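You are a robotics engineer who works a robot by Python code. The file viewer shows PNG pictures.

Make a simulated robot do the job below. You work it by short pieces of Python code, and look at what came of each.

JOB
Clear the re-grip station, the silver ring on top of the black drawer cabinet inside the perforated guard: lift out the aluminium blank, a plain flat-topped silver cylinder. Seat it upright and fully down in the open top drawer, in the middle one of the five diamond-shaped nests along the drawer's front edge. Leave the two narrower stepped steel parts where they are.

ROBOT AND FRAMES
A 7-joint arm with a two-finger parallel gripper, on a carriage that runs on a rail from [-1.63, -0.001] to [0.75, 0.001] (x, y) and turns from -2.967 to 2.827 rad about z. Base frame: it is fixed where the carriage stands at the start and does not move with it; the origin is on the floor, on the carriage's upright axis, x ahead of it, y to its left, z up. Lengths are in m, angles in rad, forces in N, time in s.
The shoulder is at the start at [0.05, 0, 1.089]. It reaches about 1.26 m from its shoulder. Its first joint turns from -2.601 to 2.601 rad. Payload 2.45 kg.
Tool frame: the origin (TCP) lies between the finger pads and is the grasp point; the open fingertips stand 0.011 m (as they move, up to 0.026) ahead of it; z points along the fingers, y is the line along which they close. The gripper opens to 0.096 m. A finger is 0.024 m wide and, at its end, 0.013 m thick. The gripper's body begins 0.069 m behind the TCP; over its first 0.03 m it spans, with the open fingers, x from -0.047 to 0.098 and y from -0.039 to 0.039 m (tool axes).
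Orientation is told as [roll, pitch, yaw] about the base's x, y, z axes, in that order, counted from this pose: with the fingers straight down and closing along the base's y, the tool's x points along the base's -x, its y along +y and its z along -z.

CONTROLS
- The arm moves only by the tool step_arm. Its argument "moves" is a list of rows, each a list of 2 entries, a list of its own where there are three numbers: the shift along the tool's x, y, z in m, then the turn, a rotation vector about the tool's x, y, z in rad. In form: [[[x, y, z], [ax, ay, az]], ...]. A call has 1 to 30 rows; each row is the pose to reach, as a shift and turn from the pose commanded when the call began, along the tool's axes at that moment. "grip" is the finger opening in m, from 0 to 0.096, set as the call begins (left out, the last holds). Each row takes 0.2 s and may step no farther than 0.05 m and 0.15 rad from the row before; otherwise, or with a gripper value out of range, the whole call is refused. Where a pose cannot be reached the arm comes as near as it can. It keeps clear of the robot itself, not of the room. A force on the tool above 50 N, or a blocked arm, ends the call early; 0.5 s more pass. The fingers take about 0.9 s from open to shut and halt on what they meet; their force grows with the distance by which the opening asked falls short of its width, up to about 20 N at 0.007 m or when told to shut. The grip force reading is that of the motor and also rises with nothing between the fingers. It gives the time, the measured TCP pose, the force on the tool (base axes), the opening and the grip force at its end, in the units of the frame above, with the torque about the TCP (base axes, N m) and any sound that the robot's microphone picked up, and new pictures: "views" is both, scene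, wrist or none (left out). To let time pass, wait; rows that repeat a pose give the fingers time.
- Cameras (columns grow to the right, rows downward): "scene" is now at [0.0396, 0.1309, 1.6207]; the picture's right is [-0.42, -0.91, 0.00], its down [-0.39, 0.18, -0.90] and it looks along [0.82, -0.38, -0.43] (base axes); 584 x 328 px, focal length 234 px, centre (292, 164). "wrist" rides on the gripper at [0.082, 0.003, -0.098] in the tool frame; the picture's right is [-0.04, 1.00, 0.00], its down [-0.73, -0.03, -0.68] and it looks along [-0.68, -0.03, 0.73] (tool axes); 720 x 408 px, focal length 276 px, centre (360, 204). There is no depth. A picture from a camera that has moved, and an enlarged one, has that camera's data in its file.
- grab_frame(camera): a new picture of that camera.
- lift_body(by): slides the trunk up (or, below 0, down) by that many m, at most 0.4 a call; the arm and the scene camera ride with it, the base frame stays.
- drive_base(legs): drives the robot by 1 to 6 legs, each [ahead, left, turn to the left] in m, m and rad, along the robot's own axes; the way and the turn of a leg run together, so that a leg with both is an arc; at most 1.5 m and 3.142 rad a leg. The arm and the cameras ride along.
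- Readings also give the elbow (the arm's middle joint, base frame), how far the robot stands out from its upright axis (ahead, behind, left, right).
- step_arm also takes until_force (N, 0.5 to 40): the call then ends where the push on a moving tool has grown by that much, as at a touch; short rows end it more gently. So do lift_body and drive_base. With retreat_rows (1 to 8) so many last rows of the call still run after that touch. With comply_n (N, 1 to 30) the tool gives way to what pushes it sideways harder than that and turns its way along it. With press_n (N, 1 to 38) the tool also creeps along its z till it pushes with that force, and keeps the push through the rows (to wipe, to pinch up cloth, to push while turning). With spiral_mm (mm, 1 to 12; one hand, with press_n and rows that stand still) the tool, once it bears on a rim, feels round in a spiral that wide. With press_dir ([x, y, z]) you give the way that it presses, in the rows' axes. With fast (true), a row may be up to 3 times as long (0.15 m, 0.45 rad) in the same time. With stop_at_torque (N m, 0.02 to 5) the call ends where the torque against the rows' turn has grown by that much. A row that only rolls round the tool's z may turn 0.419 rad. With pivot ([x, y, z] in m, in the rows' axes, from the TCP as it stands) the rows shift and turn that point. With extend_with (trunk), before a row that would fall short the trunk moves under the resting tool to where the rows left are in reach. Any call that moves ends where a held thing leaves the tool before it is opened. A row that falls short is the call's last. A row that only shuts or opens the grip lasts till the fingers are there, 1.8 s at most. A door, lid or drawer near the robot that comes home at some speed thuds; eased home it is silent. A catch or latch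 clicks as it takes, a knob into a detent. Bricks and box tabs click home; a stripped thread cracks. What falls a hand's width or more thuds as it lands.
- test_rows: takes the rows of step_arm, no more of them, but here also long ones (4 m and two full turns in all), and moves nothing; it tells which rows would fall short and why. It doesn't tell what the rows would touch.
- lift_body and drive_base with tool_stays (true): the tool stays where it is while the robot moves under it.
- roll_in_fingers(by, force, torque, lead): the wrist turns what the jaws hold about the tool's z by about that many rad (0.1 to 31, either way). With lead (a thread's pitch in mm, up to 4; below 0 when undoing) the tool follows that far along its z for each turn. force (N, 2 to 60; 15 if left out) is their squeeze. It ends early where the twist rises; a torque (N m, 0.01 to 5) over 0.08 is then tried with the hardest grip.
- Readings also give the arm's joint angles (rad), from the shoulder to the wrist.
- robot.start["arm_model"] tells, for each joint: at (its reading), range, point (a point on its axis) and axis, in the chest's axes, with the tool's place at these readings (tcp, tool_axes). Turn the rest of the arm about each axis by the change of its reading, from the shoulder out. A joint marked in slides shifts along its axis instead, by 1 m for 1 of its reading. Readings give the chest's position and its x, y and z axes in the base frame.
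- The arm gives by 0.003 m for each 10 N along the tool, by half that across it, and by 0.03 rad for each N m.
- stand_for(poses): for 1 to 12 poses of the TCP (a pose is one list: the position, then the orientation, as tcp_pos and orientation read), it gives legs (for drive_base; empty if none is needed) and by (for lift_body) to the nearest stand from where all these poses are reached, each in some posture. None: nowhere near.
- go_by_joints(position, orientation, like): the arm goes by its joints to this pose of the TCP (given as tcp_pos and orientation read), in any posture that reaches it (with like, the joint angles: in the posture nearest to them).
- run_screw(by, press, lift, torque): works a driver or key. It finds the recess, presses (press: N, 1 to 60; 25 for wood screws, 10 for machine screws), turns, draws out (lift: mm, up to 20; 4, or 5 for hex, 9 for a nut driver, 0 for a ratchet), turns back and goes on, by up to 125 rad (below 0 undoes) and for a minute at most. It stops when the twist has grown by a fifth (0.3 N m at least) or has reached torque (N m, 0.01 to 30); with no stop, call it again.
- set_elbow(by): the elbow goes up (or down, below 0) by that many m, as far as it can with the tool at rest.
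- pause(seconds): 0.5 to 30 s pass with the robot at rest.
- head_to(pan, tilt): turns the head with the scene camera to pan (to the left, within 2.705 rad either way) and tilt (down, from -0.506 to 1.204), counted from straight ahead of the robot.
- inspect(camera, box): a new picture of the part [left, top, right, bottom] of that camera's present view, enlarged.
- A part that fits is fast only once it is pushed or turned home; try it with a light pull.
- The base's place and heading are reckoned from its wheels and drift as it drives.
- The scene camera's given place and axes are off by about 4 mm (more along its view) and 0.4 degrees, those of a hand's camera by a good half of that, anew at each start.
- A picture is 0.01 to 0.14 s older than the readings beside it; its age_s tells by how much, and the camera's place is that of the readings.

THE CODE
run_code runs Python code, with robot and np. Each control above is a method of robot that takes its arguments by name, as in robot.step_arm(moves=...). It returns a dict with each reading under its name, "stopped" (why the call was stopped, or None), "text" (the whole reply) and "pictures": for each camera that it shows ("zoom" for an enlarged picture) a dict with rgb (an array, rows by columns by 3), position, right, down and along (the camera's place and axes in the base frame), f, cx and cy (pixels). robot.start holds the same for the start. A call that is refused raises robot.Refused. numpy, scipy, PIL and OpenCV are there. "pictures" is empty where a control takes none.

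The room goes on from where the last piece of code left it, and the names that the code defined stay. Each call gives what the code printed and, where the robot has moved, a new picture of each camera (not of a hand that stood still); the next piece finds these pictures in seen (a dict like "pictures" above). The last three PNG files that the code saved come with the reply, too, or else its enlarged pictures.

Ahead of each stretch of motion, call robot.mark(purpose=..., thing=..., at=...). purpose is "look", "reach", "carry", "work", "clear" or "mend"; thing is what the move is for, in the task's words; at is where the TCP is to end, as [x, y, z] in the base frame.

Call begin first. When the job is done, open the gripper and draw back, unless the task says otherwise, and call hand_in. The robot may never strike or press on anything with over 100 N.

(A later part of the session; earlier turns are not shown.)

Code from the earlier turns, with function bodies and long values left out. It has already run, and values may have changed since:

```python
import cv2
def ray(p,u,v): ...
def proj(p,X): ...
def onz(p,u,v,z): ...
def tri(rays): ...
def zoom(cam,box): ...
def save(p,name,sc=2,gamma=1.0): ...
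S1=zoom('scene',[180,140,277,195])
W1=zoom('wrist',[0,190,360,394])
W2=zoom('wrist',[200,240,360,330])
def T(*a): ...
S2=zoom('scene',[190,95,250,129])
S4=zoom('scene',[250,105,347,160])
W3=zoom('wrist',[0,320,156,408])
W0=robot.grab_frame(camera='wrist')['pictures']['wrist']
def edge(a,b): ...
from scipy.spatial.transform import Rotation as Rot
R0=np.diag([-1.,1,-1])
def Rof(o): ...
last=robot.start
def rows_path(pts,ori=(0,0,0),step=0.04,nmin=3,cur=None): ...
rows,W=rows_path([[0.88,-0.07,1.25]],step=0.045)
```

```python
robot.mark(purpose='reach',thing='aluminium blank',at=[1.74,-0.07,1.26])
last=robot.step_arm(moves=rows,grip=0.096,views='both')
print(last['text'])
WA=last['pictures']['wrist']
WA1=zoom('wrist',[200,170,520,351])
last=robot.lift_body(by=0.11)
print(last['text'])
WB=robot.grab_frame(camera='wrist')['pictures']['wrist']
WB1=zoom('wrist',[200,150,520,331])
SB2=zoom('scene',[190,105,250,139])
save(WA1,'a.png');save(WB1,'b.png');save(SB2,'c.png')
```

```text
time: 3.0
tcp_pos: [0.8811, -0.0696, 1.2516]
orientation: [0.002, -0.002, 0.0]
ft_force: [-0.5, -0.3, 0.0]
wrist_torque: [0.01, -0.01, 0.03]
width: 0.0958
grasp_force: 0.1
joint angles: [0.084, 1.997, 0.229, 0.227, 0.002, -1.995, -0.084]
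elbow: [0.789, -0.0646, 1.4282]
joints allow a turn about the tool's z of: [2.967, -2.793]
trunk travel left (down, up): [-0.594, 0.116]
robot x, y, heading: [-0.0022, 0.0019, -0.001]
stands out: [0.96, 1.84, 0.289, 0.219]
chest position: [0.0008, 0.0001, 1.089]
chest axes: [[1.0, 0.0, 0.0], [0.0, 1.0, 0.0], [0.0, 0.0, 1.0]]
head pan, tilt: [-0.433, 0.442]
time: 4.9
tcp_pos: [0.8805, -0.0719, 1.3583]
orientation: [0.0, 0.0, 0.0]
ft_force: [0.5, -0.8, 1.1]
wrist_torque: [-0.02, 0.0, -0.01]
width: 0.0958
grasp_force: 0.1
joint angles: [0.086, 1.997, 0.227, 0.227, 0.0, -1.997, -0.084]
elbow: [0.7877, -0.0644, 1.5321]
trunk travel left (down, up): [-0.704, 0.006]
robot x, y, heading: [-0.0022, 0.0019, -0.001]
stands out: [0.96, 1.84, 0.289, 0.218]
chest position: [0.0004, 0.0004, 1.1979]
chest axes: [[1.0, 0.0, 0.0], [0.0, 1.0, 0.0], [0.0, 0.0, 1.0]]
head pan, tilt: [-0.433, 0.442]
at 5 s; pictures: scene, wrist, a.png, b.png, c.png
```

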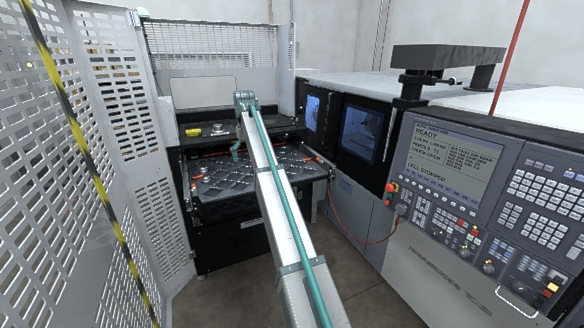

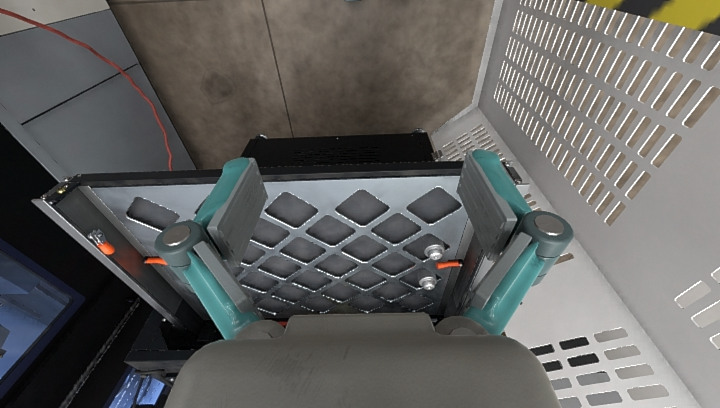

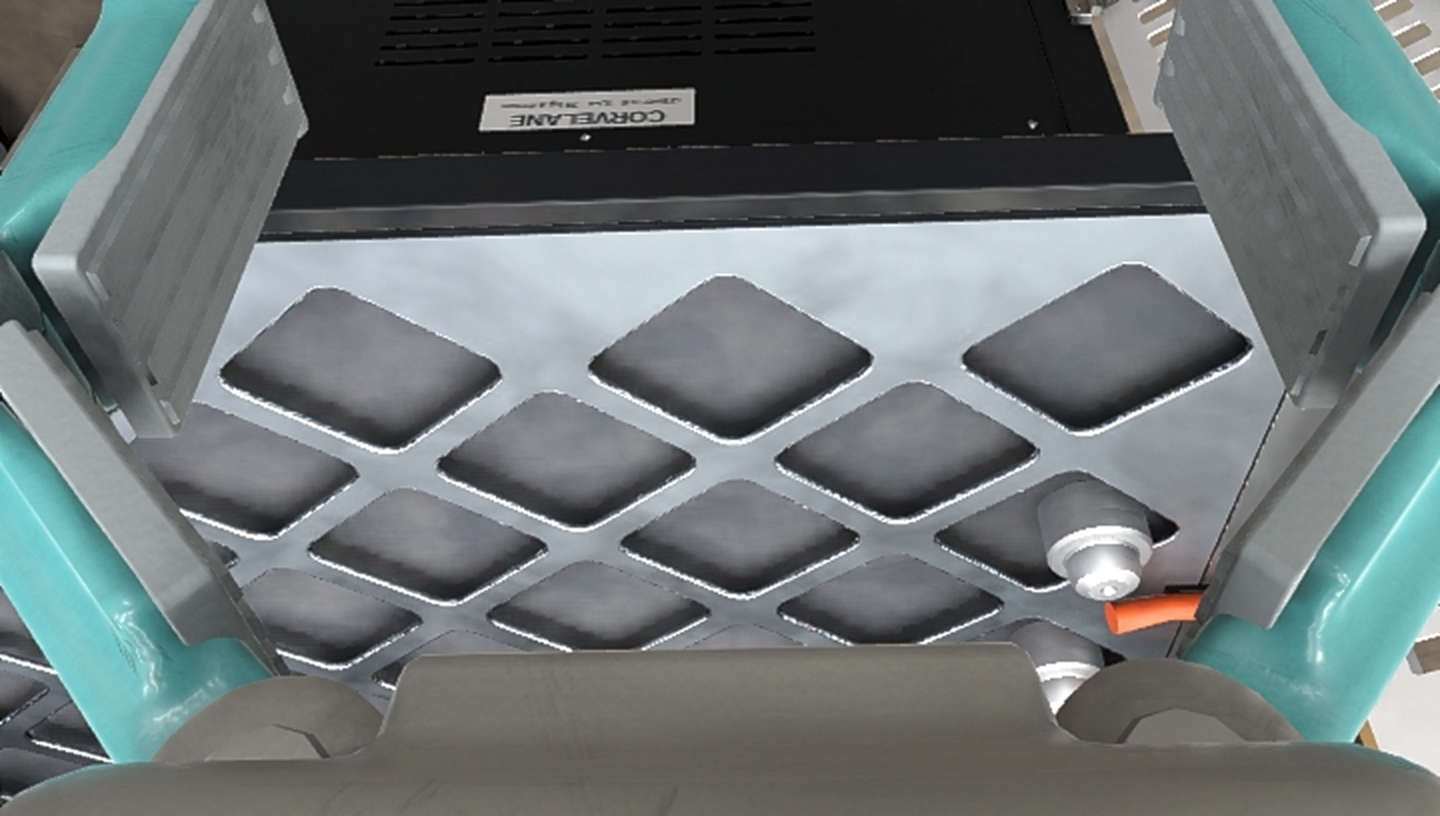

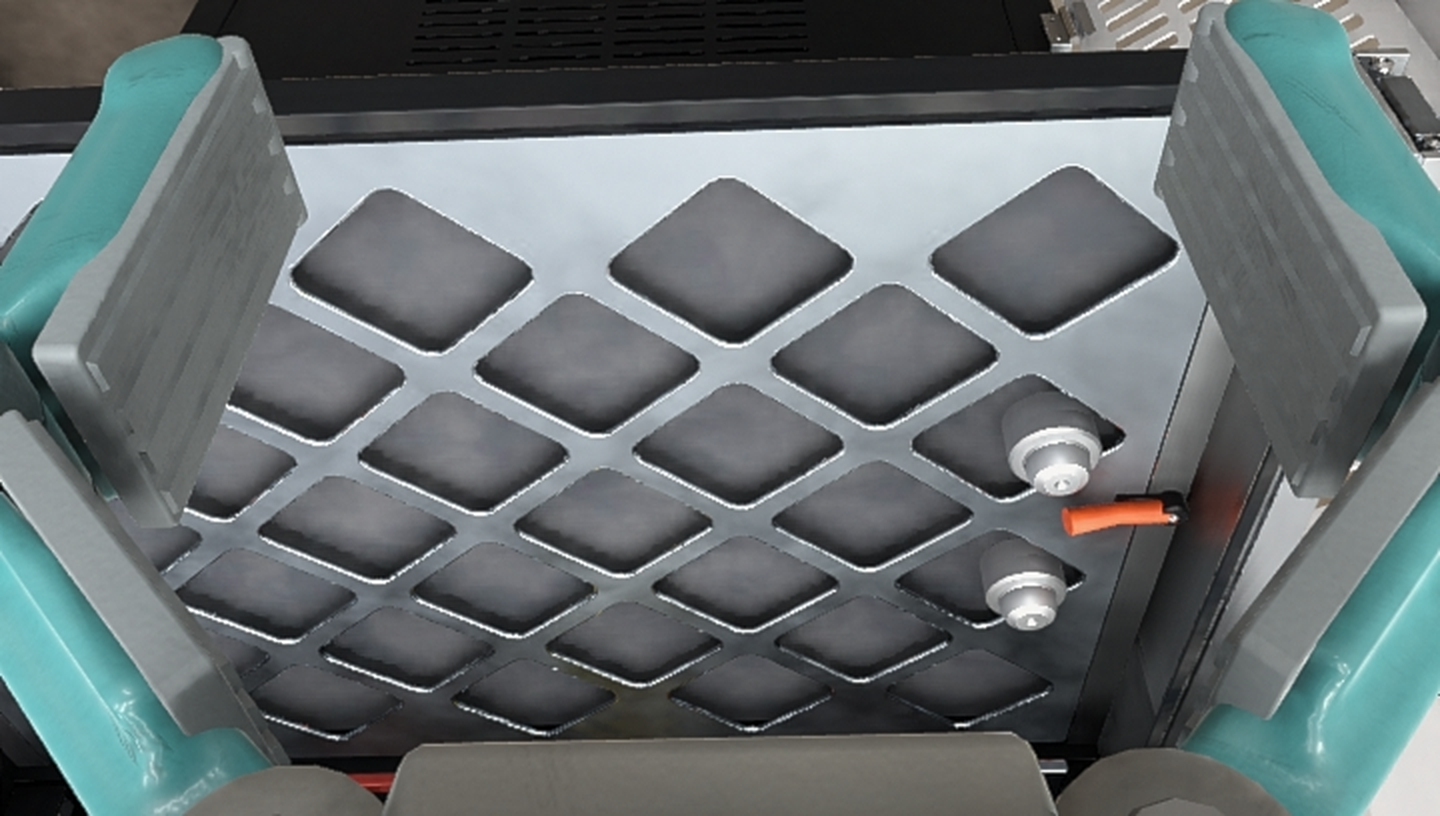

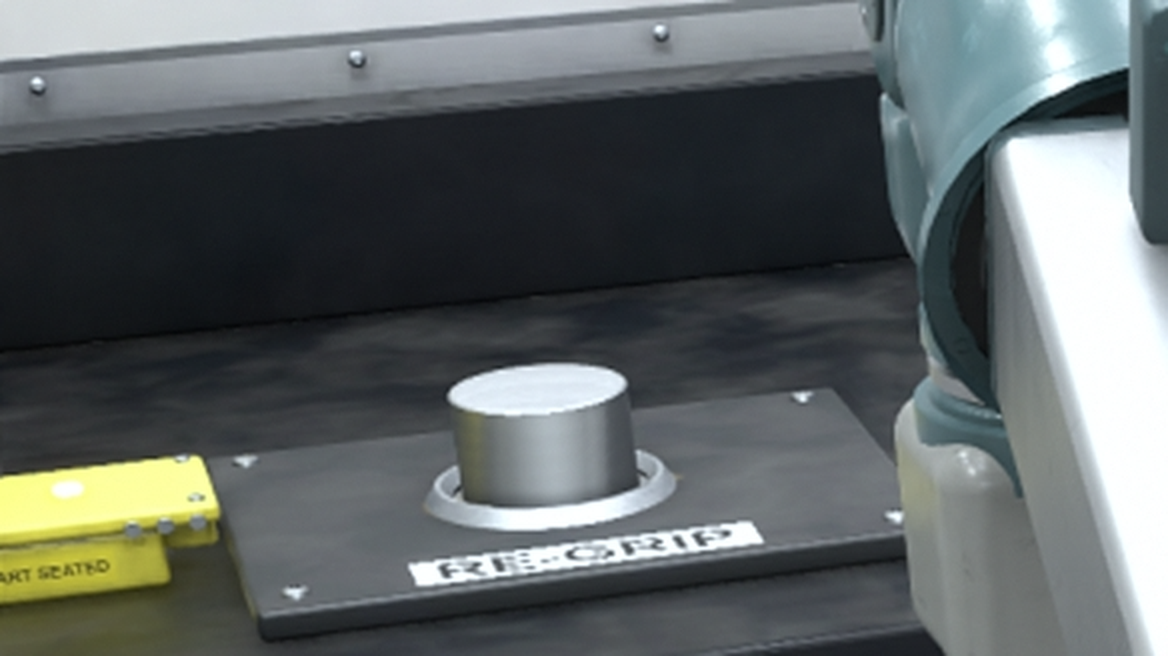

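```python
print('blank top',T((S2,497,286),(SB2,537,389)))
print('screws',T((S2,245,479),(SB2,294,593)),T((S2,197,369),(SB2,245,461)),T((S2,770,316),(SB2,802,397)),T((S2,865,414),(SB2,895,517)))
print('n3 left',T((W1,458,265),(WA1,502,374),(WB1,534,274)))
print('n3 right',T((W1,230,260),(WA1,219,376),(WB1,290,277)))
print('n3 front',T((W1,257,192),(WA1,325,287),(WB1,385,188)))
print('n3 back',T((W1,417,321),(WA1,391,453),(WB1,433,354)))
print('part top',T((W2,519,531),(WA1,1107,591),(WB1,1061,484)))
print('n1 left',T((W2,553,104),(WA1,1253,346),(WB1,1179,250)))
SB0=seen['scene']
SB1=zoom('scene',[180,150,277,205]); save(SB1,'a.png')
WB2=zoom('wrist',[250,180,370,248]); save(WB2,'b.png',gamma=0.7)
WB3=zoom('wrist',[370,225,490,293]); save(WB3,'c.png',gamma=0.7)
```

```text
blank top (array([ 1.7377, -0.0688,  1.2681]), array([0.0002, 0.0002]))
screws (array([1.6553, 0.0317, 1.2282]), array([0.0003, 0.0003])) (array([1.8253, 0.0312, 1.2294]), array([0., 0.])) (array([ 1.8231, -0.179 ,  1.2297]), array([0.0001, 0.0001])) (array([ 1.6442, -0.1767,  1.2315]), array([0.0002, 0.0002]))
n3 left (array([ 1.1966, -0.1685,  1.0443]), array([0.0022, 0.0007, 0.0015]))
n3 right (array([ 1.1921, -0.2815,  1.0441]), array([0.0003, 0.0003, 0.0001]))
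n3 front (array([ 1.1395, -0.2249,  1.0456]), array([0.0004, 0.0002, 0.0003]))
n3 back (array([ 1.2486, -0.2255,  1.0435]), array([0.0003, 0.0009, 0.0008]))
part top (array([1.3297, 0.0877, 1.0712]), array([0.0004, 0.0001, 0.0003]))
n1 left (array([1.1936, 0.1273, 1.043 ]), array([0.0026, 0.0016, 0.0011]))
at 5 s; pictures: a.png, b.png, c.png
```

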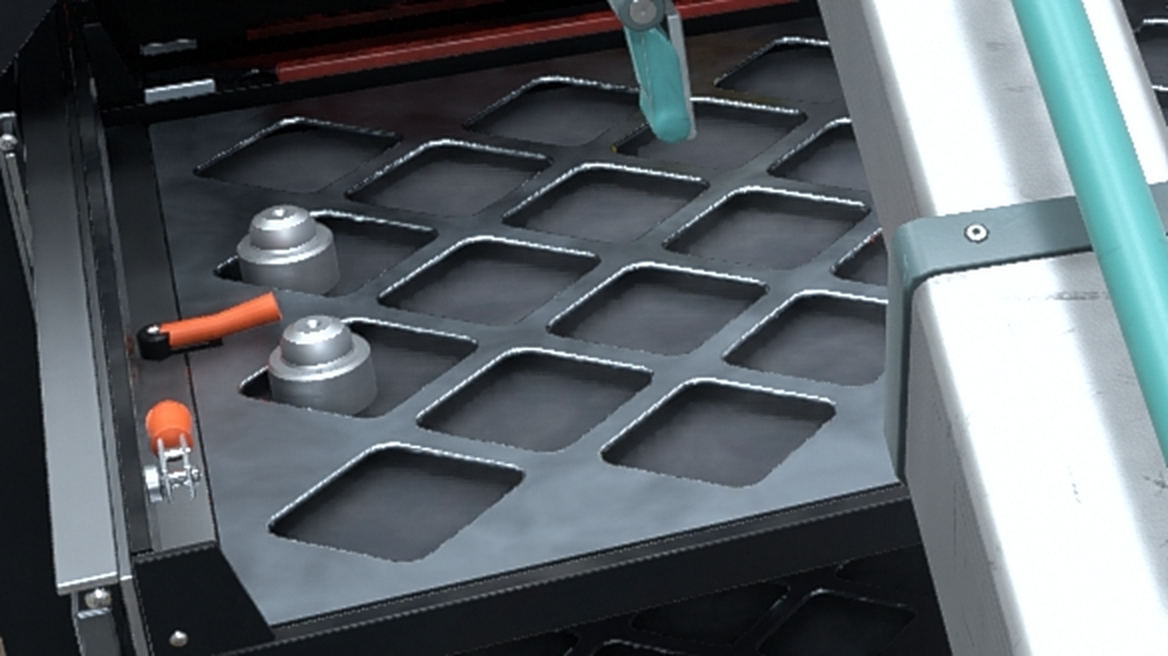

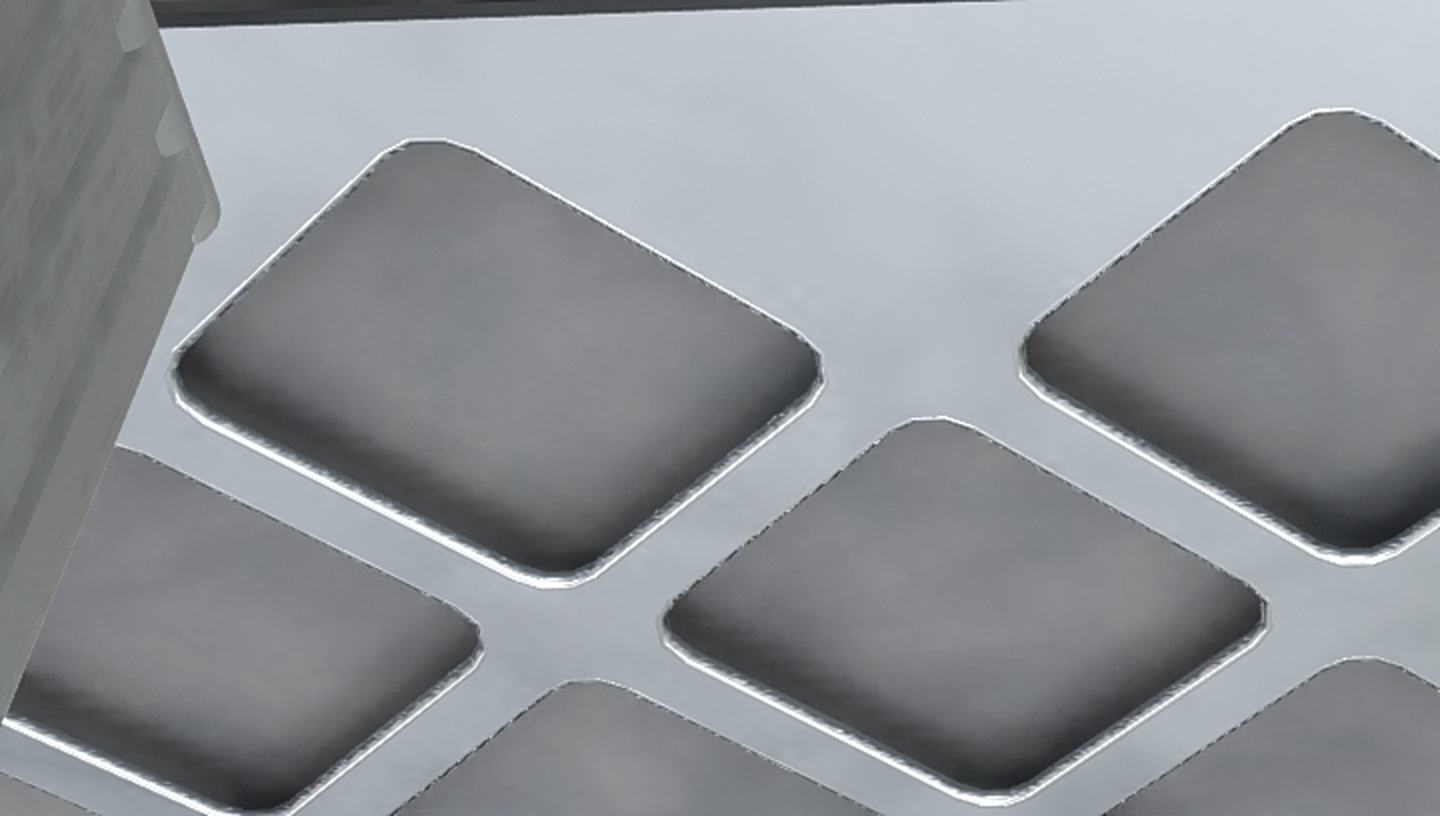

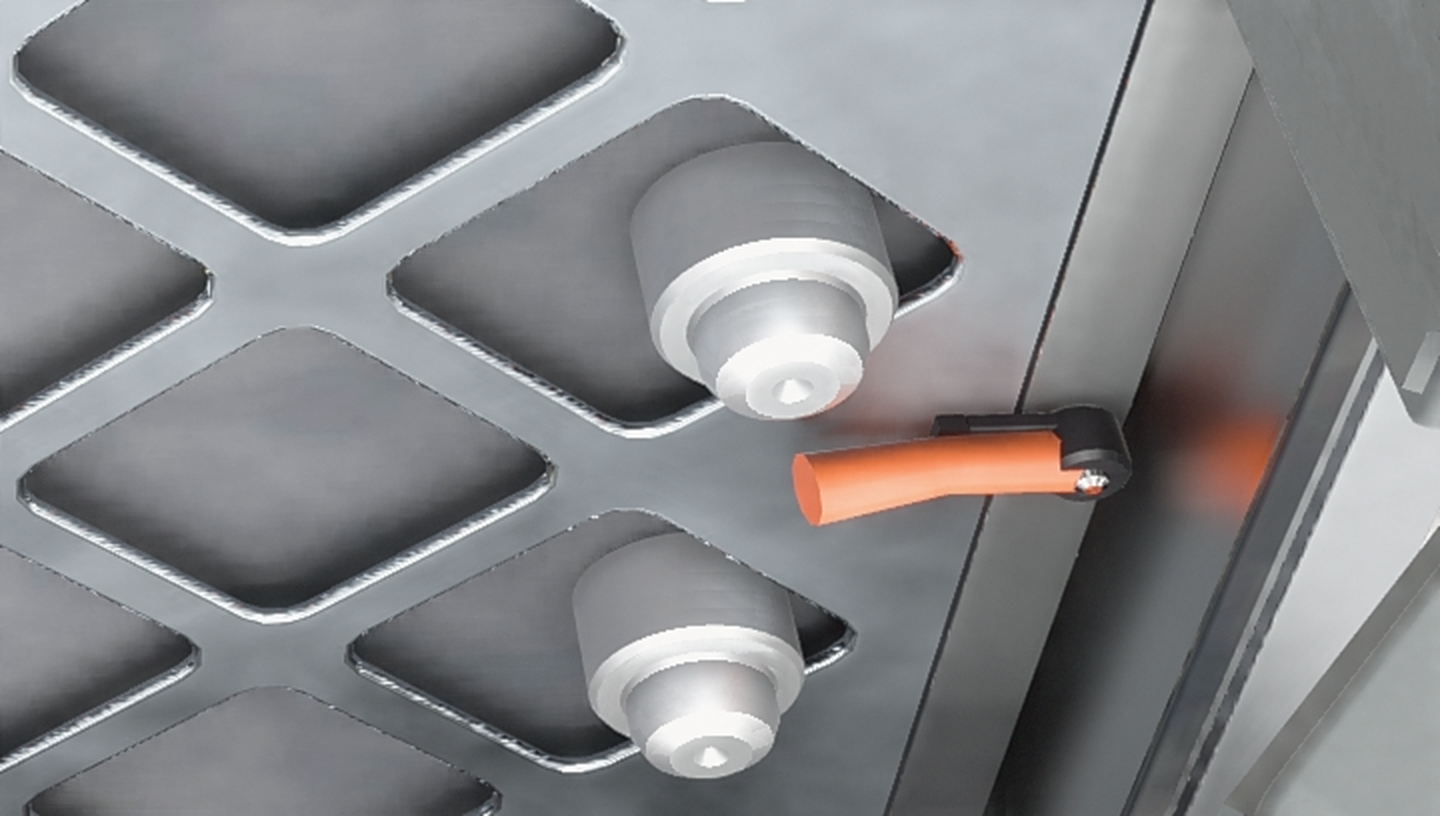

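```python
robot.mark(purpose='reach',thing='aluminium blank',at=[1.738,-0.069,1.262])
last=robot.drive_base(legs=[[0.73,0,0]])
print(last['text'])
WC=robot.grab_frame(camera='wrist')['pictures']['wrist']
SC=last['pictures']['scene']
def zat(cam,p,X,w):
    u,v=proj(p,X); h=w*p['rgb'].shape[0]/p['rgb'].shape[1]
    H,Wd=p['rgb'].shape[:2]
    u=min(max(u,w/2),Wd-w/2);v=min(max(v,h/2),H-h/2)
    return zoom(cam,[int(round(u-w/2)),int(round(v-h/2)),int(round(u+w/2)),int(round(v+h/2))])
WC1=zat('wrist',WC,[1.738,-0.069,1.25],160); save(WC1,'a.png')
SC1=zat('scene',SC,[1.738,-0.069,1.25],80); save(SC1,'b.png')
SC2=zat('scene',SC,[1.194,-0.15,1.044],140); save(SC2,'c.png')
```

```text
time: 8.9
tcp_pos: [1.6118, -0.0638, 1.3602]
orientation: [0.001, 0.0, 0.006]
ft_force: [0.3, 0.9, 0.3]
wrist_torque: [0.0, -0.03, 0.0]
width: 0.0958
grasp_force: 0.1
joint angles: [0.084, 1.998, 0.229, 0.227, 0.0, -1.997, -0.084]
elbow: [1.5225, -0.0579, 1.5346]
trunk travel left (down, up): [-0.702, 0.008]
robot x, y, heading: [0.73, 0.0028, 0.006]
stands out: [0.927, 2.571, 0.289, 0.219]
chest position: [0.7297, -0.0002, 1.1981]
chest axes: [[1.0, 0.005, 0.0004], [-0.005, 1.0, 0.0], [-0.0004, 0.0, 1.0]]
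head pan, tilt: [-0.433, 0.442]
at 9 s; pictures: scene, wrist, a.png, b.png, c.png
```

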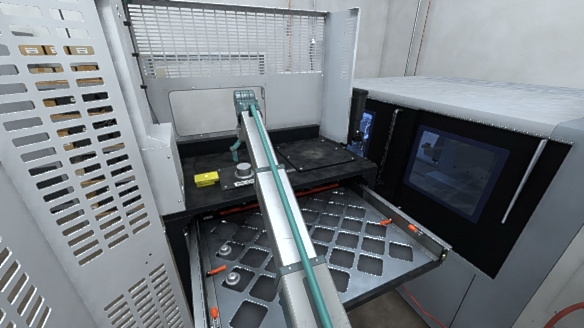

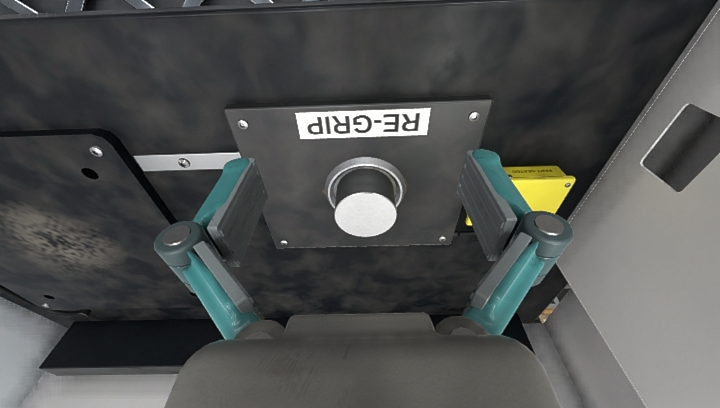

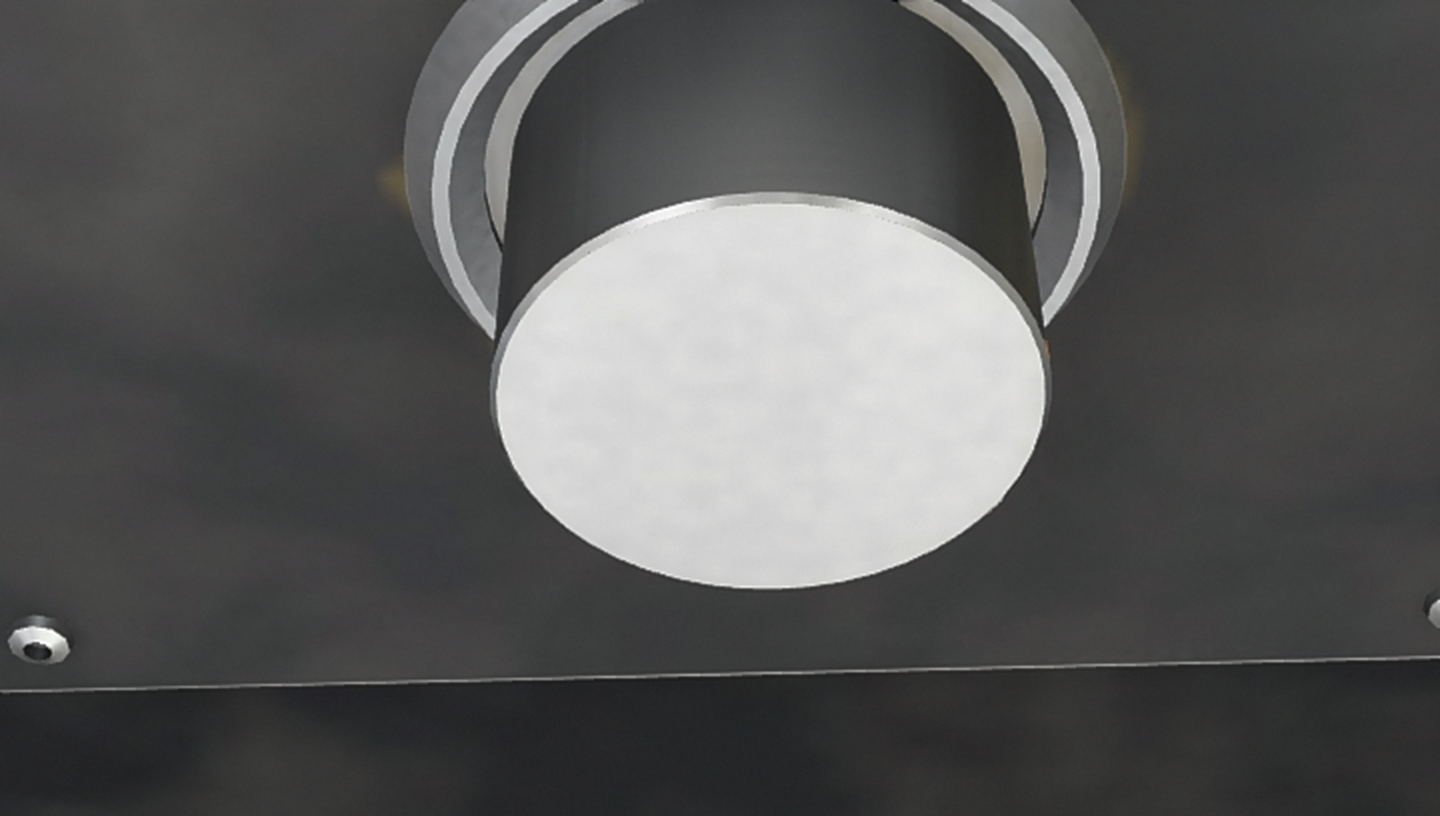

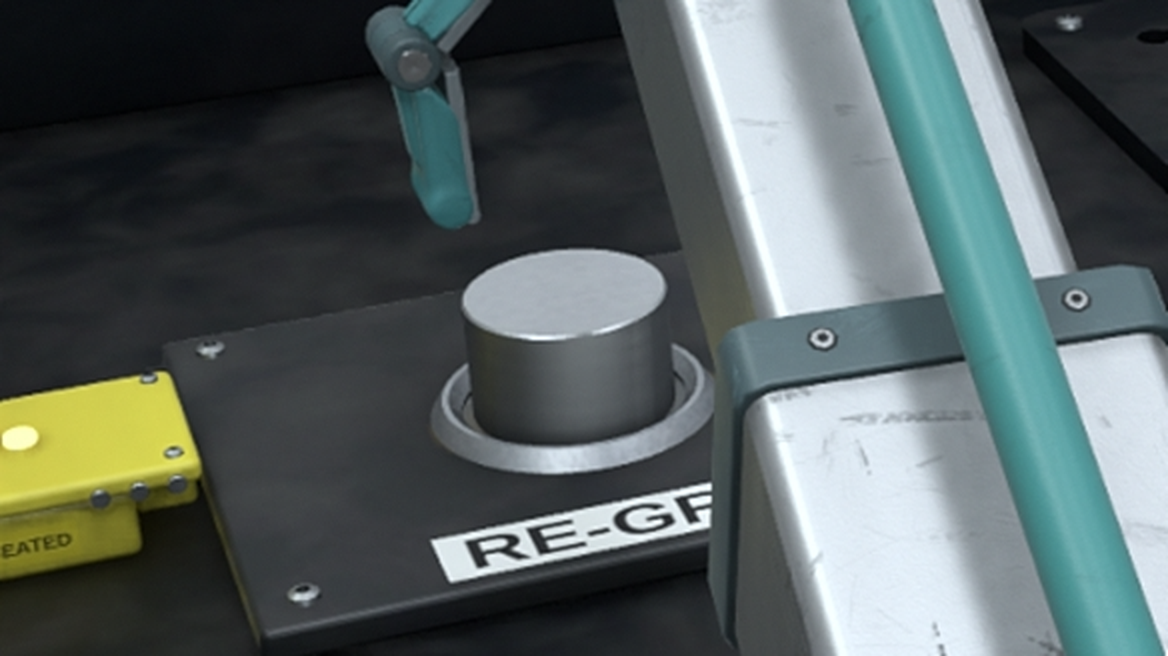

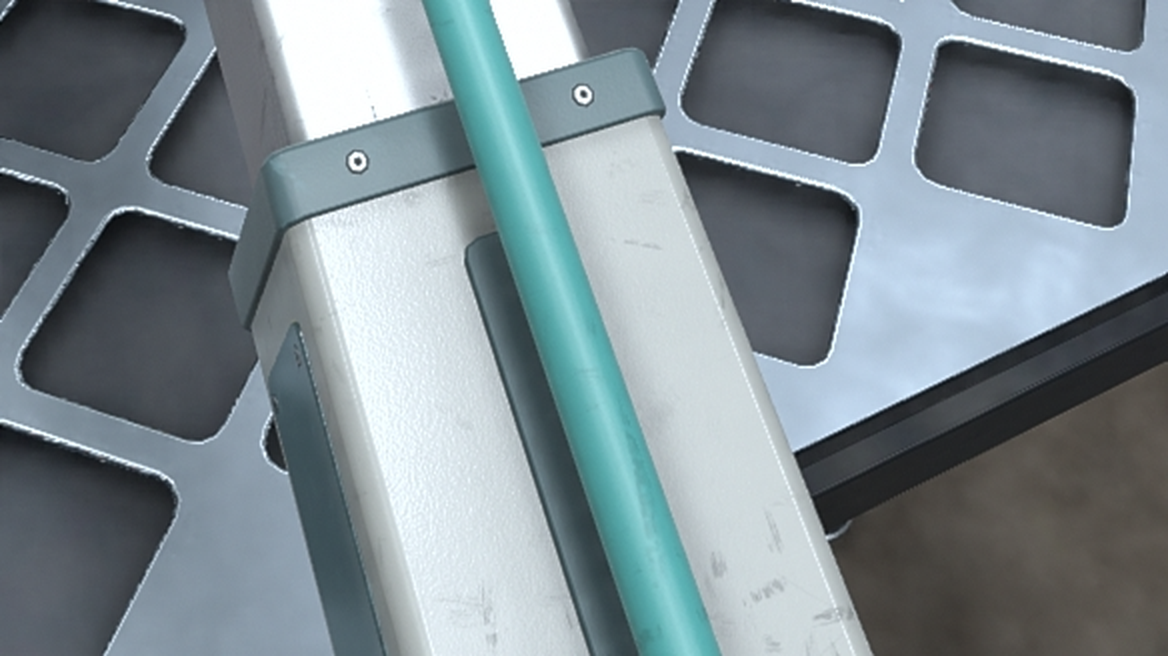

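```python
from scipy.optimize import least_squares
from scipy import ndimage as ndi
def contour(p,seed,thr):
    g=p['rgb'].astype(float).mean(2); g=ndi.gaussian_filter(g,0.7)
    lab,_=ndi.label(g>thr); m=ndi.binary_fill_holes(lab==lab[seed[1],seed[0]])
    c=max(cv2.findContours(m.astype(np.uint8),cv2.RETR_EXTERNAL,cv2.CHAIN_APPROX_NONE)[0],key=len)[:,0].astype(float)
    return c
def circ(p,c,z):
    P=np.array([onz(p,u,v,z) for u,v in c])[:,:2]
    r=least_squares(lambda q:np.linalg.norm(P-q[:2],axis=1)-q[2],[*P.mean(0),0.03],loss='soft_l1',f_scale=0.0002)
    return r.x.round(4),np.std(r.fun).round(5)
cw=contour(WC1,(385,200),195); cs=contour(SC1,(282,146),130)
for z in (1.26,1.265,1.27,1.275,1.28):
    print(z,circ(WC1,cw,z),circ(SC1,cs,z))
WC2=zoom('wrist',[210,90,510,260]); save(WC2,'a.png',gamma=0.8)
SC3=zoom('scene',[190,235,330,314]); save(SC3,'b.png')
WC3=zoom('wrist',[306,145,426,213]); save(WC3,'c.png',gamma=0.7)
```

```text
1.26 (array([ 1.7276, -0.0633,  0.0306]), np.float64(0.00041)) (array([ 1.7461, -0.0675,  0.032 ]), np.float64(0.00072))
1.265 (array([ 1.7225, -0.0633,  0.0298]), np.float64(0.0004)) (array([ 1.7357, -0.0654,  0.0316]), np.float64(0.00071))
1.27 (array([ 1.7174, -0.0633,  0.0291]), np.float64(0.00039)) (array([ 1.7253, -0.0633,  0.0313]), np.float64(0.0007))
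1.275 (array([ 1.7124, -0.0632,  0.0283]), np.float64(0.00038)) (array([ 1.7149, -0.0611,  0.0309]), np.float64(0.00069))
1.28 (array([ 1.7073, -0.0632,  0.0275]), np.float64(0.00037)) (array([ 1.7045, -0.059 ,  0.0306]), np.float64(0.00069))
at 9 s; pictures: a.png, b.png, c.png
```

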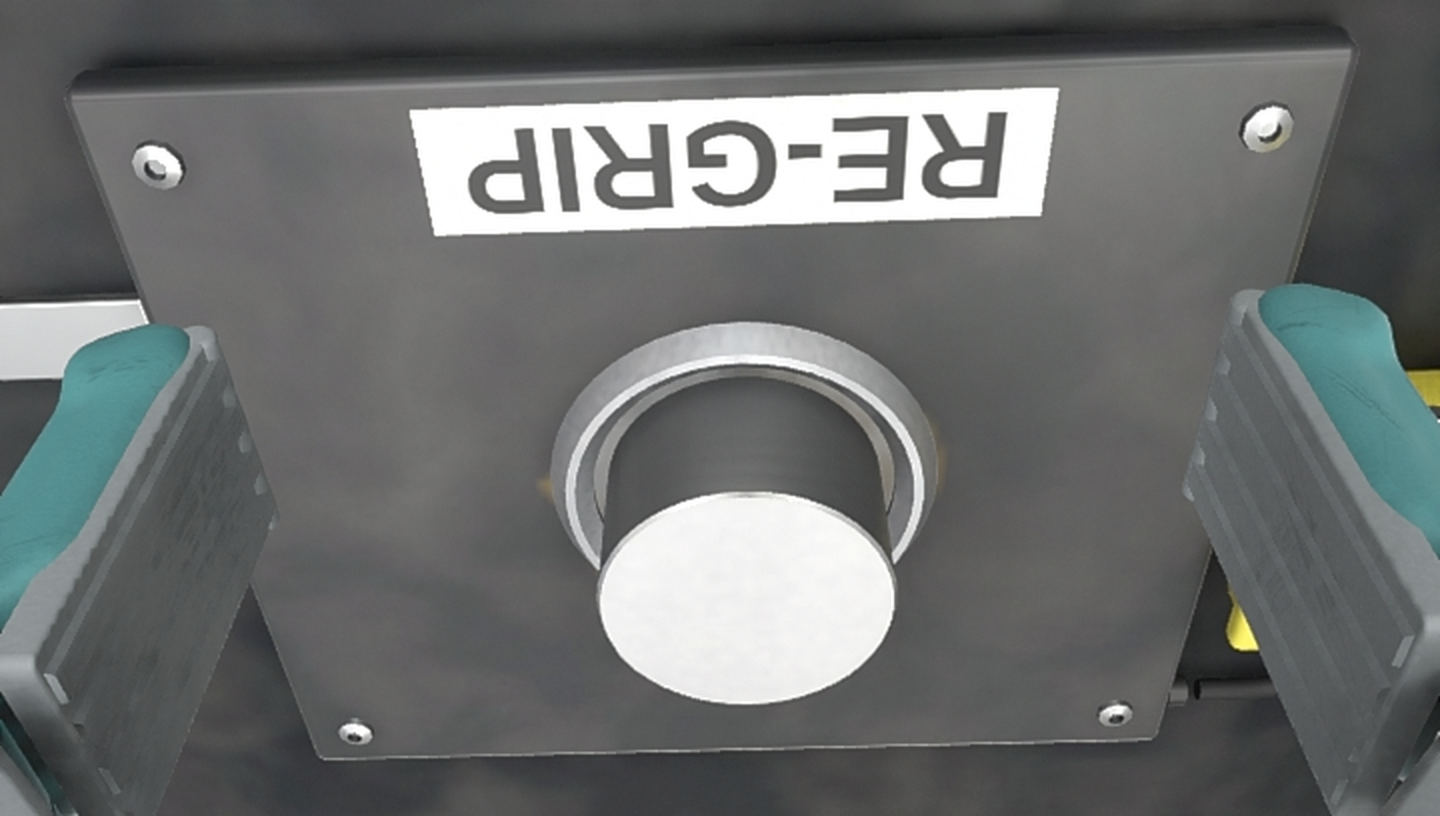

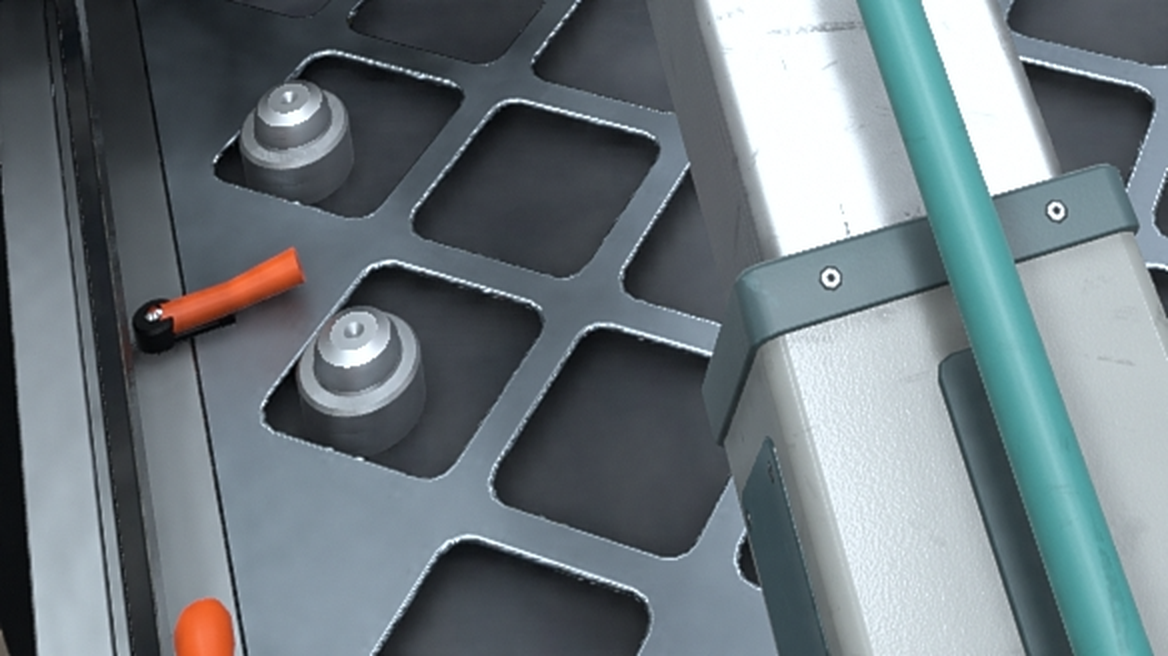

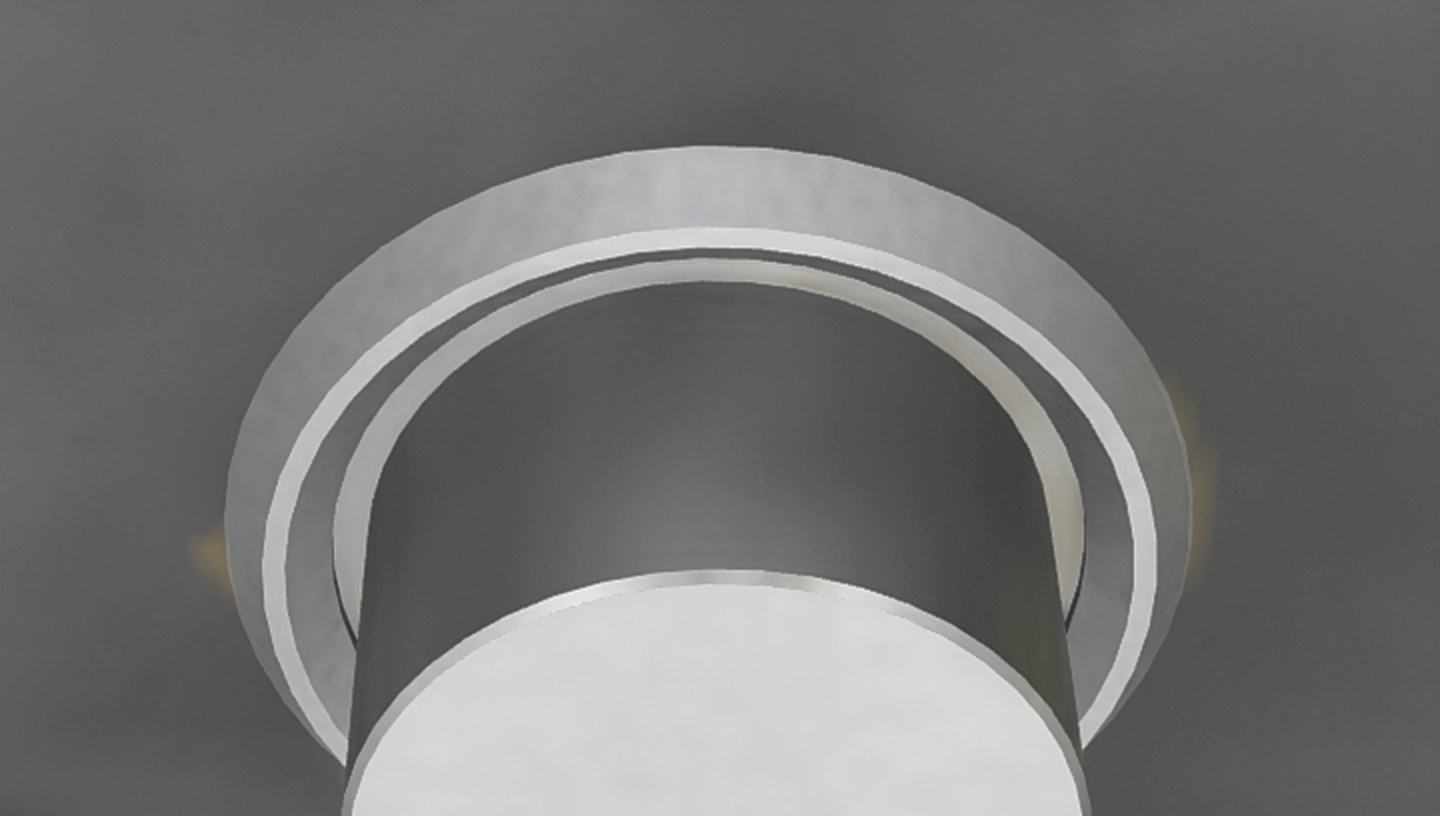

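```python
shots={'S1':(S1,'s','0'),'S2':(S2,'s','0'),'S4':(S4,'s','0'),'W1':(W1,'w','0'),'W2':(W2,'w','0'),'W3':(W3,'w','0'),'WA1':(WA1,'w','A'),
'WB1':(WB1,'w','B'),'WB2':(WB2,'w','B'),'WB3':(WB3,'w','B'),'SB1':(SB1,'s','B'),'SB2':(SB2,'s','B'),'WC1':(WC1,'w','C'),'WC2':(WC2,'w','C'),'WC3':(WC3,'w','C'),'SC1':(SC1,'s','C'),'SC2':(SC2,'s','C'),'SC3':(SC3,'s','C')}
F={'p1':dict(S1=(283,240),W2=(519,531),WA1=(1107,591),WB3=(792,390),SB1=(311,324),SC3=(352,329)),
'p2':dict(S1=(247,142),WB3=(709,756),SB1=(279,213),SC3=(288,98)),
'lev':dict(S1=(112,250),WB3=(1092,484),SB1=(152,333),SC3=(153,315)),
'sFL':dict(S2=(245,478),SB2=(294,592),SC1=(303,593),WC2=(1268,129)),
'sBL':dict(S2=(197,368),SB2=(245,460),SC1=(209,347),WC2=(1115,716)),
'sBR':dict(S2=(770,315),SB2=(802,396),WC2=(355,735)),
'sFR':dict(S2=(865,413),SB2=(895,516),WC2=(156,168)),
'lFL':dict(S2=(371,475),SB2=(417,587),SC1=(449,583),WC2=(1059,87)),
'lBL':dict(S2=(362,455),SB2=(409,562),SC1=(431,540),WC2=(1041,215)),
'lFR':dict(S2=(729,437),SB2=(764,542),WC2=(410,110)),
'lBR':dict(S2=(714,419),SB2=(751,521),WC2=(434,237)),
'ds1':dict(S1=(128,529),W1=(1066,125),SB1=(179,638)),
'ds2':dict(S1=(144,599),W1=(1084,72)),
'cs':dict(S4=(636,282),W3=(118,323)),
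'n3l':dict(S1=(893,306),W1=(458,267),WA1=(502,374),WB2=(826,368)),
'n3r':dict(S1=(1117,267),W1=(230,257),WA1=(219,376),WB2=(170,378),SC2=(855,200)),
'n3f':dict(S1=(1040,334),W1=(257,192),WA1=(325,287),WB2=(425,138),SC2=(818,365)),
'n3b':dict(S1=(968,246),W1=(417,321),WA1=(391,453),WB2=(556,588)),
'n1b':dict(S1=(355,356),WA1=(1082,436),WB1=(1035,338),SB1=(390,443),SC3=(460,537)),
'n1r':dict(S1=(494,383),WA1=(961,360),WB1=(929,262),SB1=(525,470),SC3=(648,602),SC2=(175,487)),
'q1l':dict(S1=(200,307),WB3=(964,260),SB1=(239,388),SC3=(262,420)),
'q1r':dict(S1=(448,266),WB3=(386,282),SB1=(478,342),SC3=(542,314)),
'q1f':dict(WB3=(710,95),SC3=(436,479),WA1=(1078,470),WB1=(1032,374)),
}
def corr(p,mount,noise,drift):
    Rc=np.array([p['right'],p['down'],p['along']]).T; o=np.array(p['position'])
    o=o+Rc@(mount[:3]+noise[:3]); Rc=Rc@Rot.from_rotvec(mount[3:6]+noise[3:]).as_matrix()
    if drift is not None:
        Rz=Rot.from_rotvec([0,0,drift[2]]).as_matrix(); c=np.array([0.73,0,0])
        o=c+Rz@(o-c)+[drift[0],drift[1],0]; Rc=Rz@Rc
    q=dict(p); q.update(position=o,right=Rc[:,0],down=Rc[:,1],along=Rc[:,2],k=mount[6],fs=mount[7]); return q
def projk(p,X):
    d=np.array(X)-p['position']; z=d@p['along']; x=d@p['right']/z;y=d@p['down']/z
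    s=(1+p['k']*(x*x+y*y))*(1+p['fs'])
    return np.stack([p['cx']+p['f']*x*s,p['cy']+p['f']*y*s],-1)
def BA(ks=1e-6,fs=1e-6,old='0AB'):
    names=list(F); st=sorted({(v[1],v[2]) for v in shots.values()})
    X0=np.array([tri([ray(shots[k][0],u/2,v/2) for k,(u,v) in F[n].items()])[0] for n in names])
    def unpack(x):
        m={'s':x[:8],'w':x[8:16]};dr=x[16:19];nz={s:x[19+6*i:25+6*i] for i,s in enumerate(st)}
        X=x[19+6*len(st):].reshape(-1,3)
        # the frame is that of the present stand; earlier shots get the drift
        cams={k:corr(p,m[c],nz[(c,s)],dr if s in old else None) for k,(p,c,s) in shots.items()}
        return m,dr,nz,X,cams
    def res(x):
        m,dr,nz,X,cams=unpack(x); r=[]
        for n,P in zip(names,X):
            for k,uv in F[n].items():
                sg=(2.0 if n[0] in 'nq' else 0.8)
                r+=list((projk(cams[k],P)-np.array(uv)/2)/sg)
        r+=list(m['s']/[.003,.003,.005,.005,.005,.005,ks,fs])+list(m['w']/[.0018,.0018,.003,.003,.003,.003,ks,fs])+list(dr/[.006,.004,.005])
        for s in st: r+=list(nz[s]/([.0007]*3+[.0012]*3))
        d=dict(zip(names,X))
        for grp in (['sFL','sBL','sBR','sFR'],['lFL','lBL','lFR','lBR'],[n for n in names if n[0] in 'nq']):
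            z=np.array([d[n][2] for n in grp]); r+=list((z-z.mean())/0.0004)
        return np.array(r)
    sol=least_squares(res,np.r_[np.zeros(19+6*len(st)),X0.ravel()],x_scale=0.002,loss='soft_l1',f_scale=2)
    m,dr,nz,X,cams=unpack(sol.x)
    cov=np.linalg.inv(sol.jac.T@sol.jac); sd=np.sqrt(np.diag(cov))[19+6*len(st):].reshape(-1,3)
    print('cost',sol.cost,'n',len(sol.fun)-len(sol.x)); print(m['s'].round(4),m['w'].round(4),dr.round(4))
    return dict(zip(names,X)),cams,m,dict(zip(names,sd))
np.set_printoptions(suppress=True)
for ks,fs in ((1e-6,1e-6),(0.05,1e-6),(0.05,0.01)):
    P,cams,m,sd=BA(ks,fs)
    print('plate',np.mean([P[k] for k in ['sFL','sBL','sBR','sFR']],0).round(4),P['lFL'].round(4),sd['lFL'].round(4),'nest',np.mean([P[k] for k in ['n3l','n3r','n3f','n3b']],0).round(4),sd['n3l'].round(4))
    for z in (1.26,1.265,1.27): print(z,circ(cams['WC1'],cw+.5,z),circ(cams['SC1'],cs+.5,z))
```

```text
cost 23.84555804199377 n 128
[ 0.0004  0.0018 -0.0028 -0.0043 -0.0003 -0.003   0.     -0.    ] [-0.0001  0.0007  0.0003  0.     -0.0003  0.0007  0.      0.    ] [ 0.0022  0.0015 -0.0006]
plate [ 1.7285 -0.0684  1.2224] [ 1.6346 -0.0033  1.2213] [0.0025 0.0019 0.0026] nest [ 1.1963 -0.224   1.0453] [0.0028 0.0021 0.0027]
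1.26 (array([ 1.7289, -0.0633,  0.0307]), np.float64(0.00042)) (array([ 1.7285, -0.0637,  0.0313]), np.float64(0.00062))
1.265 (array([ 1.7239, -0.0632,  0.0299]), np.float64(0.00041)) (array([ 1.7182, -0.0616,  0.031 ]), np.float64(0.00061))
1.27 (array([ 1.7188, -0.0632,  0.0292]), np.float64(0.00039)) (array([ 1.708 , -0.0595,  0.0307]), np.float64(0.0006))
cost 23.687142030341022 n 128
[ 0.0005  0.0017 -0.0028 -0.0044 -0.0002 -0.0027  0.002  -0.    ] [-0.      0.0007  0.0003 -0.0003 -0.0009  0.0005  0.0017  0.    ] [ 0.0022  0.0016 -0.0003]
plate [ 1.7287 -0.0686  1.2224] [ 1.6347 -0.0035  1.2213] [0.0025 0.0019 0.0026] nest [ 1.1967 -0.2241  1.0452] [0.0029 0.0022 0.0027]
1.26 (array([ 1.729 , -0.0634,  0.0307]), np.float64(0.00042)) (array([ 1.7285, -0.0639,  0.0313]), np.float64(0.00062))
1.265 (array([ 1.7239, -0.0634,  0.0299]), np.float64(0.00041)) (array([ 1.7183, -0.0618,  0.031 ]), np.float64(0.00061))
1.27 (array([ 1.7188, -0.0634,  0.0292]), np.float64(0.0004)) (array([ 1.708 , -0.0597,  0.0307]), np.float64(0.0006))
cost 23.308555262116975 n 128
[ 0.0002  0.0016 -0.0009 -0.0049  0.0001 -0.0024  0.0043 -0.0027] [-0.      0.0006 -0.0003 -0.0008 -0.0006  0.0006  0.0012  0.003 ] [ 0.0019  0.0012 -0.    ]
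plate [ 1.7289 -0.0684  1.222 ] [ 1.6349 -0.0033  1.2209] [0.0028 0.0019 0.0026] nest [ 1.1975 -0.2243  1.0442] [0.0032 0.0022 0.003 ]
1.26 (array([ 1.729 , -0.0633,  0.0308]), np.float64(0.00042)) (array([ 1.7278, -0.0641,  0.0312]), np.float64(0.00061))
1.265 (array([ 1.7239, -0.0633,  0.03  ]), np.float64(0.00041)) (array([ 1.7175, -0.062 ,  0.0309]), np.float64(0.0006))
1.27 (array([ 1.7188, -0.0632,  0.0292]), np.float64(0.0004)) (array([ 1.7073, -0.0599,  0.0306]), np.float64(0.0006))
at 9 s; pictures: none, as the robot has not moved
```

```python
P,cams,m,sd=BA()
print({k:v.round(4) for k,v in P.items()})
def rad(cam,pts,c,zs):
    for z in zs:
        print('  ',z,[round(float(np.linalg.norm(onz(cam,u/2,v/2,z)[:2]-c[:2])),4) for u,v in pts])
def sil(cam,pts,c):
    out=[]
    for u,v in pts:
        o,d=ray(cam,u/2,v/2); n=np.array([-d[1],d[0]]);n/=np.linalg.norm(n); out.append(round(float((c[:2]-o[:2])@n),4))
    return out
c=P['p1']; print('part sil',sil(cams['WB3'],[(636,255),(884,230)],c),sil(cams['SC3'],[(301,400),(424,380)],c))
rad(cams['WB3'],[(650,184),(700,152),(760,141)],c,[1.015,1.02,1.025,1.03,1.035])
rad(cams['SC3'],[(400,444),(375,454)],c,[1.015,1.02,1.025,1.03,1.035])
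c=np.array([1.729,-0.0633]); print('blank sil',sil(cams['WC3'],[(362,600),(1062,600)],c))
rad(cams['WC3'],[(715,281),(500,347),(930,340)],c,[1.214,1.218,1.22,1.222])
print('ring top');rad(cams['WC3'],[(715,227),(263,570),(1157,555)],c,[1.224,1.226,1.228,1.23])
print('ring base');rad(cams['WC3'],[(715,146),(226,520),(1192,505)],c,[1.219,1.221,1.223])
print('top');rad(cams['WC1'],[(770,204),(496,398),(1046,392),(772,589)],c,[1.258,1.26,1.262])
```

```text
cost 23.84555804199377 n 128
[ 0.0004  0.0018 -0.0028 -0.0043 -0.0003 -0.003   0.     -0.    ] [-0.0001  0.0007  0.0003  0.     -0.0003  0.0007  0.      0.    ] [ 0.0022  0.0015 -0.0006]
{'p1': array([1.332 , 0.0887, 1.0723]), 'p2': array([1.4665, 0.0904, 1.072 ]), 'lev': array([1.3844, 0.1604, 1.0591]), 'sFL': array([1.6437, 0.0365, 1.2223]), 'sBL': array([1.8133, 0.0363, 1.2224]), 'sBR': array([ 1.8133, -0.1732,  1.2224]), 'sFR': array([ 1.6438, -0.1731,  1.2225]), 'lFL': array([ 1.6346, -0.0033,  1.2213]), 'lBL': array([ 1.6603, -0.0036,  1.2218]), 'lFR': array([ 1.6346, -0.1231,  1.2216]), 'lBR': array([ 1.6609, -0.1233,  1.2217]), 'ds1': array([1.0991, 0.1691, 1.0602]), 'ds2': array([1.0991, 0.1691, 1.0279]), 'cs': array([ 1.5592, -0.6582,  1.0996]), 'n3l': array([ 1.1974, -0.167 ,  1.0453]), 'n3r': array([ 1.1947, -0.2806,  1.0453]), 'n3f': array([ 1.1422, -0.2241,  1.0453]), 'n3b': array([ 1.2509, -0.2241,  1.0452]), 'n1b': array([1.2494, 0.0686, 1.0453]), 'n1r': array([1.1973, 0.0141, 1.0453]), 'q1l': array([1.3283, 0.1274, 1.0453]), 'q1r': array([1.3303, 0.0139, 1.0453]), 'q1f': array([1.2761, 0.0712, 1.0453])}
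part sil [0.0234, -0.0248] [-0.0234, 0.0241]
   1.015 [0.0178, 0.0081, 0.0074]
   1.02 [0.0181, 0.0129, 0.0123]
   1.025 [0.0204, 0.0185, 0.018]
   1.03 [0.0241, 0.0245, 0.024]
   1.035 [0.0288, 0.0305, 0.03]
   1.015 [0.016, 0.0126]
   1.02 [0.0189, 0.0165]
   1.025 [0.0222, 0.0203]
   1.03 [0.0256, 0.0242]
   1.035 [0.0292, 0.0281]
blank sil [0.0316, -0.0318]
   1.214 [0.0267, 0.0272, 0.0284]
   1.218 [0.0296, 0.0293, 0.0303]
   1.22 [0.031, 0.0303, 0.0313]
   1.222 [0.0324, 0.0315, 0.0323]
ring top
   1.224 [0.0394, 0.0411, 0.0413]
   1.226 [0.0408, 0.0409, 0.041]
   1.228 [0.0422, 0.0408, 0.0408]
   1.23 [0.0435, 0.0407, 0.0408]
ring base
   1.219 [0.0442, 0.0449, 0.045]
   1.221 [0.0455, 0.0447, 0.0448]
   1.223 [0.0468, 0.0446, 0.0447]
top
   1.258 [0.0288, 0.0311, 0.0313, 0.0335]
   1.26 [0.0306, 0.0309, 0.0311, 0.0311]
   1.262 [0.0323, 0.0309, 0.0309, 0.0288]
at 9 s; pictures: none, as the robot has not moved
```

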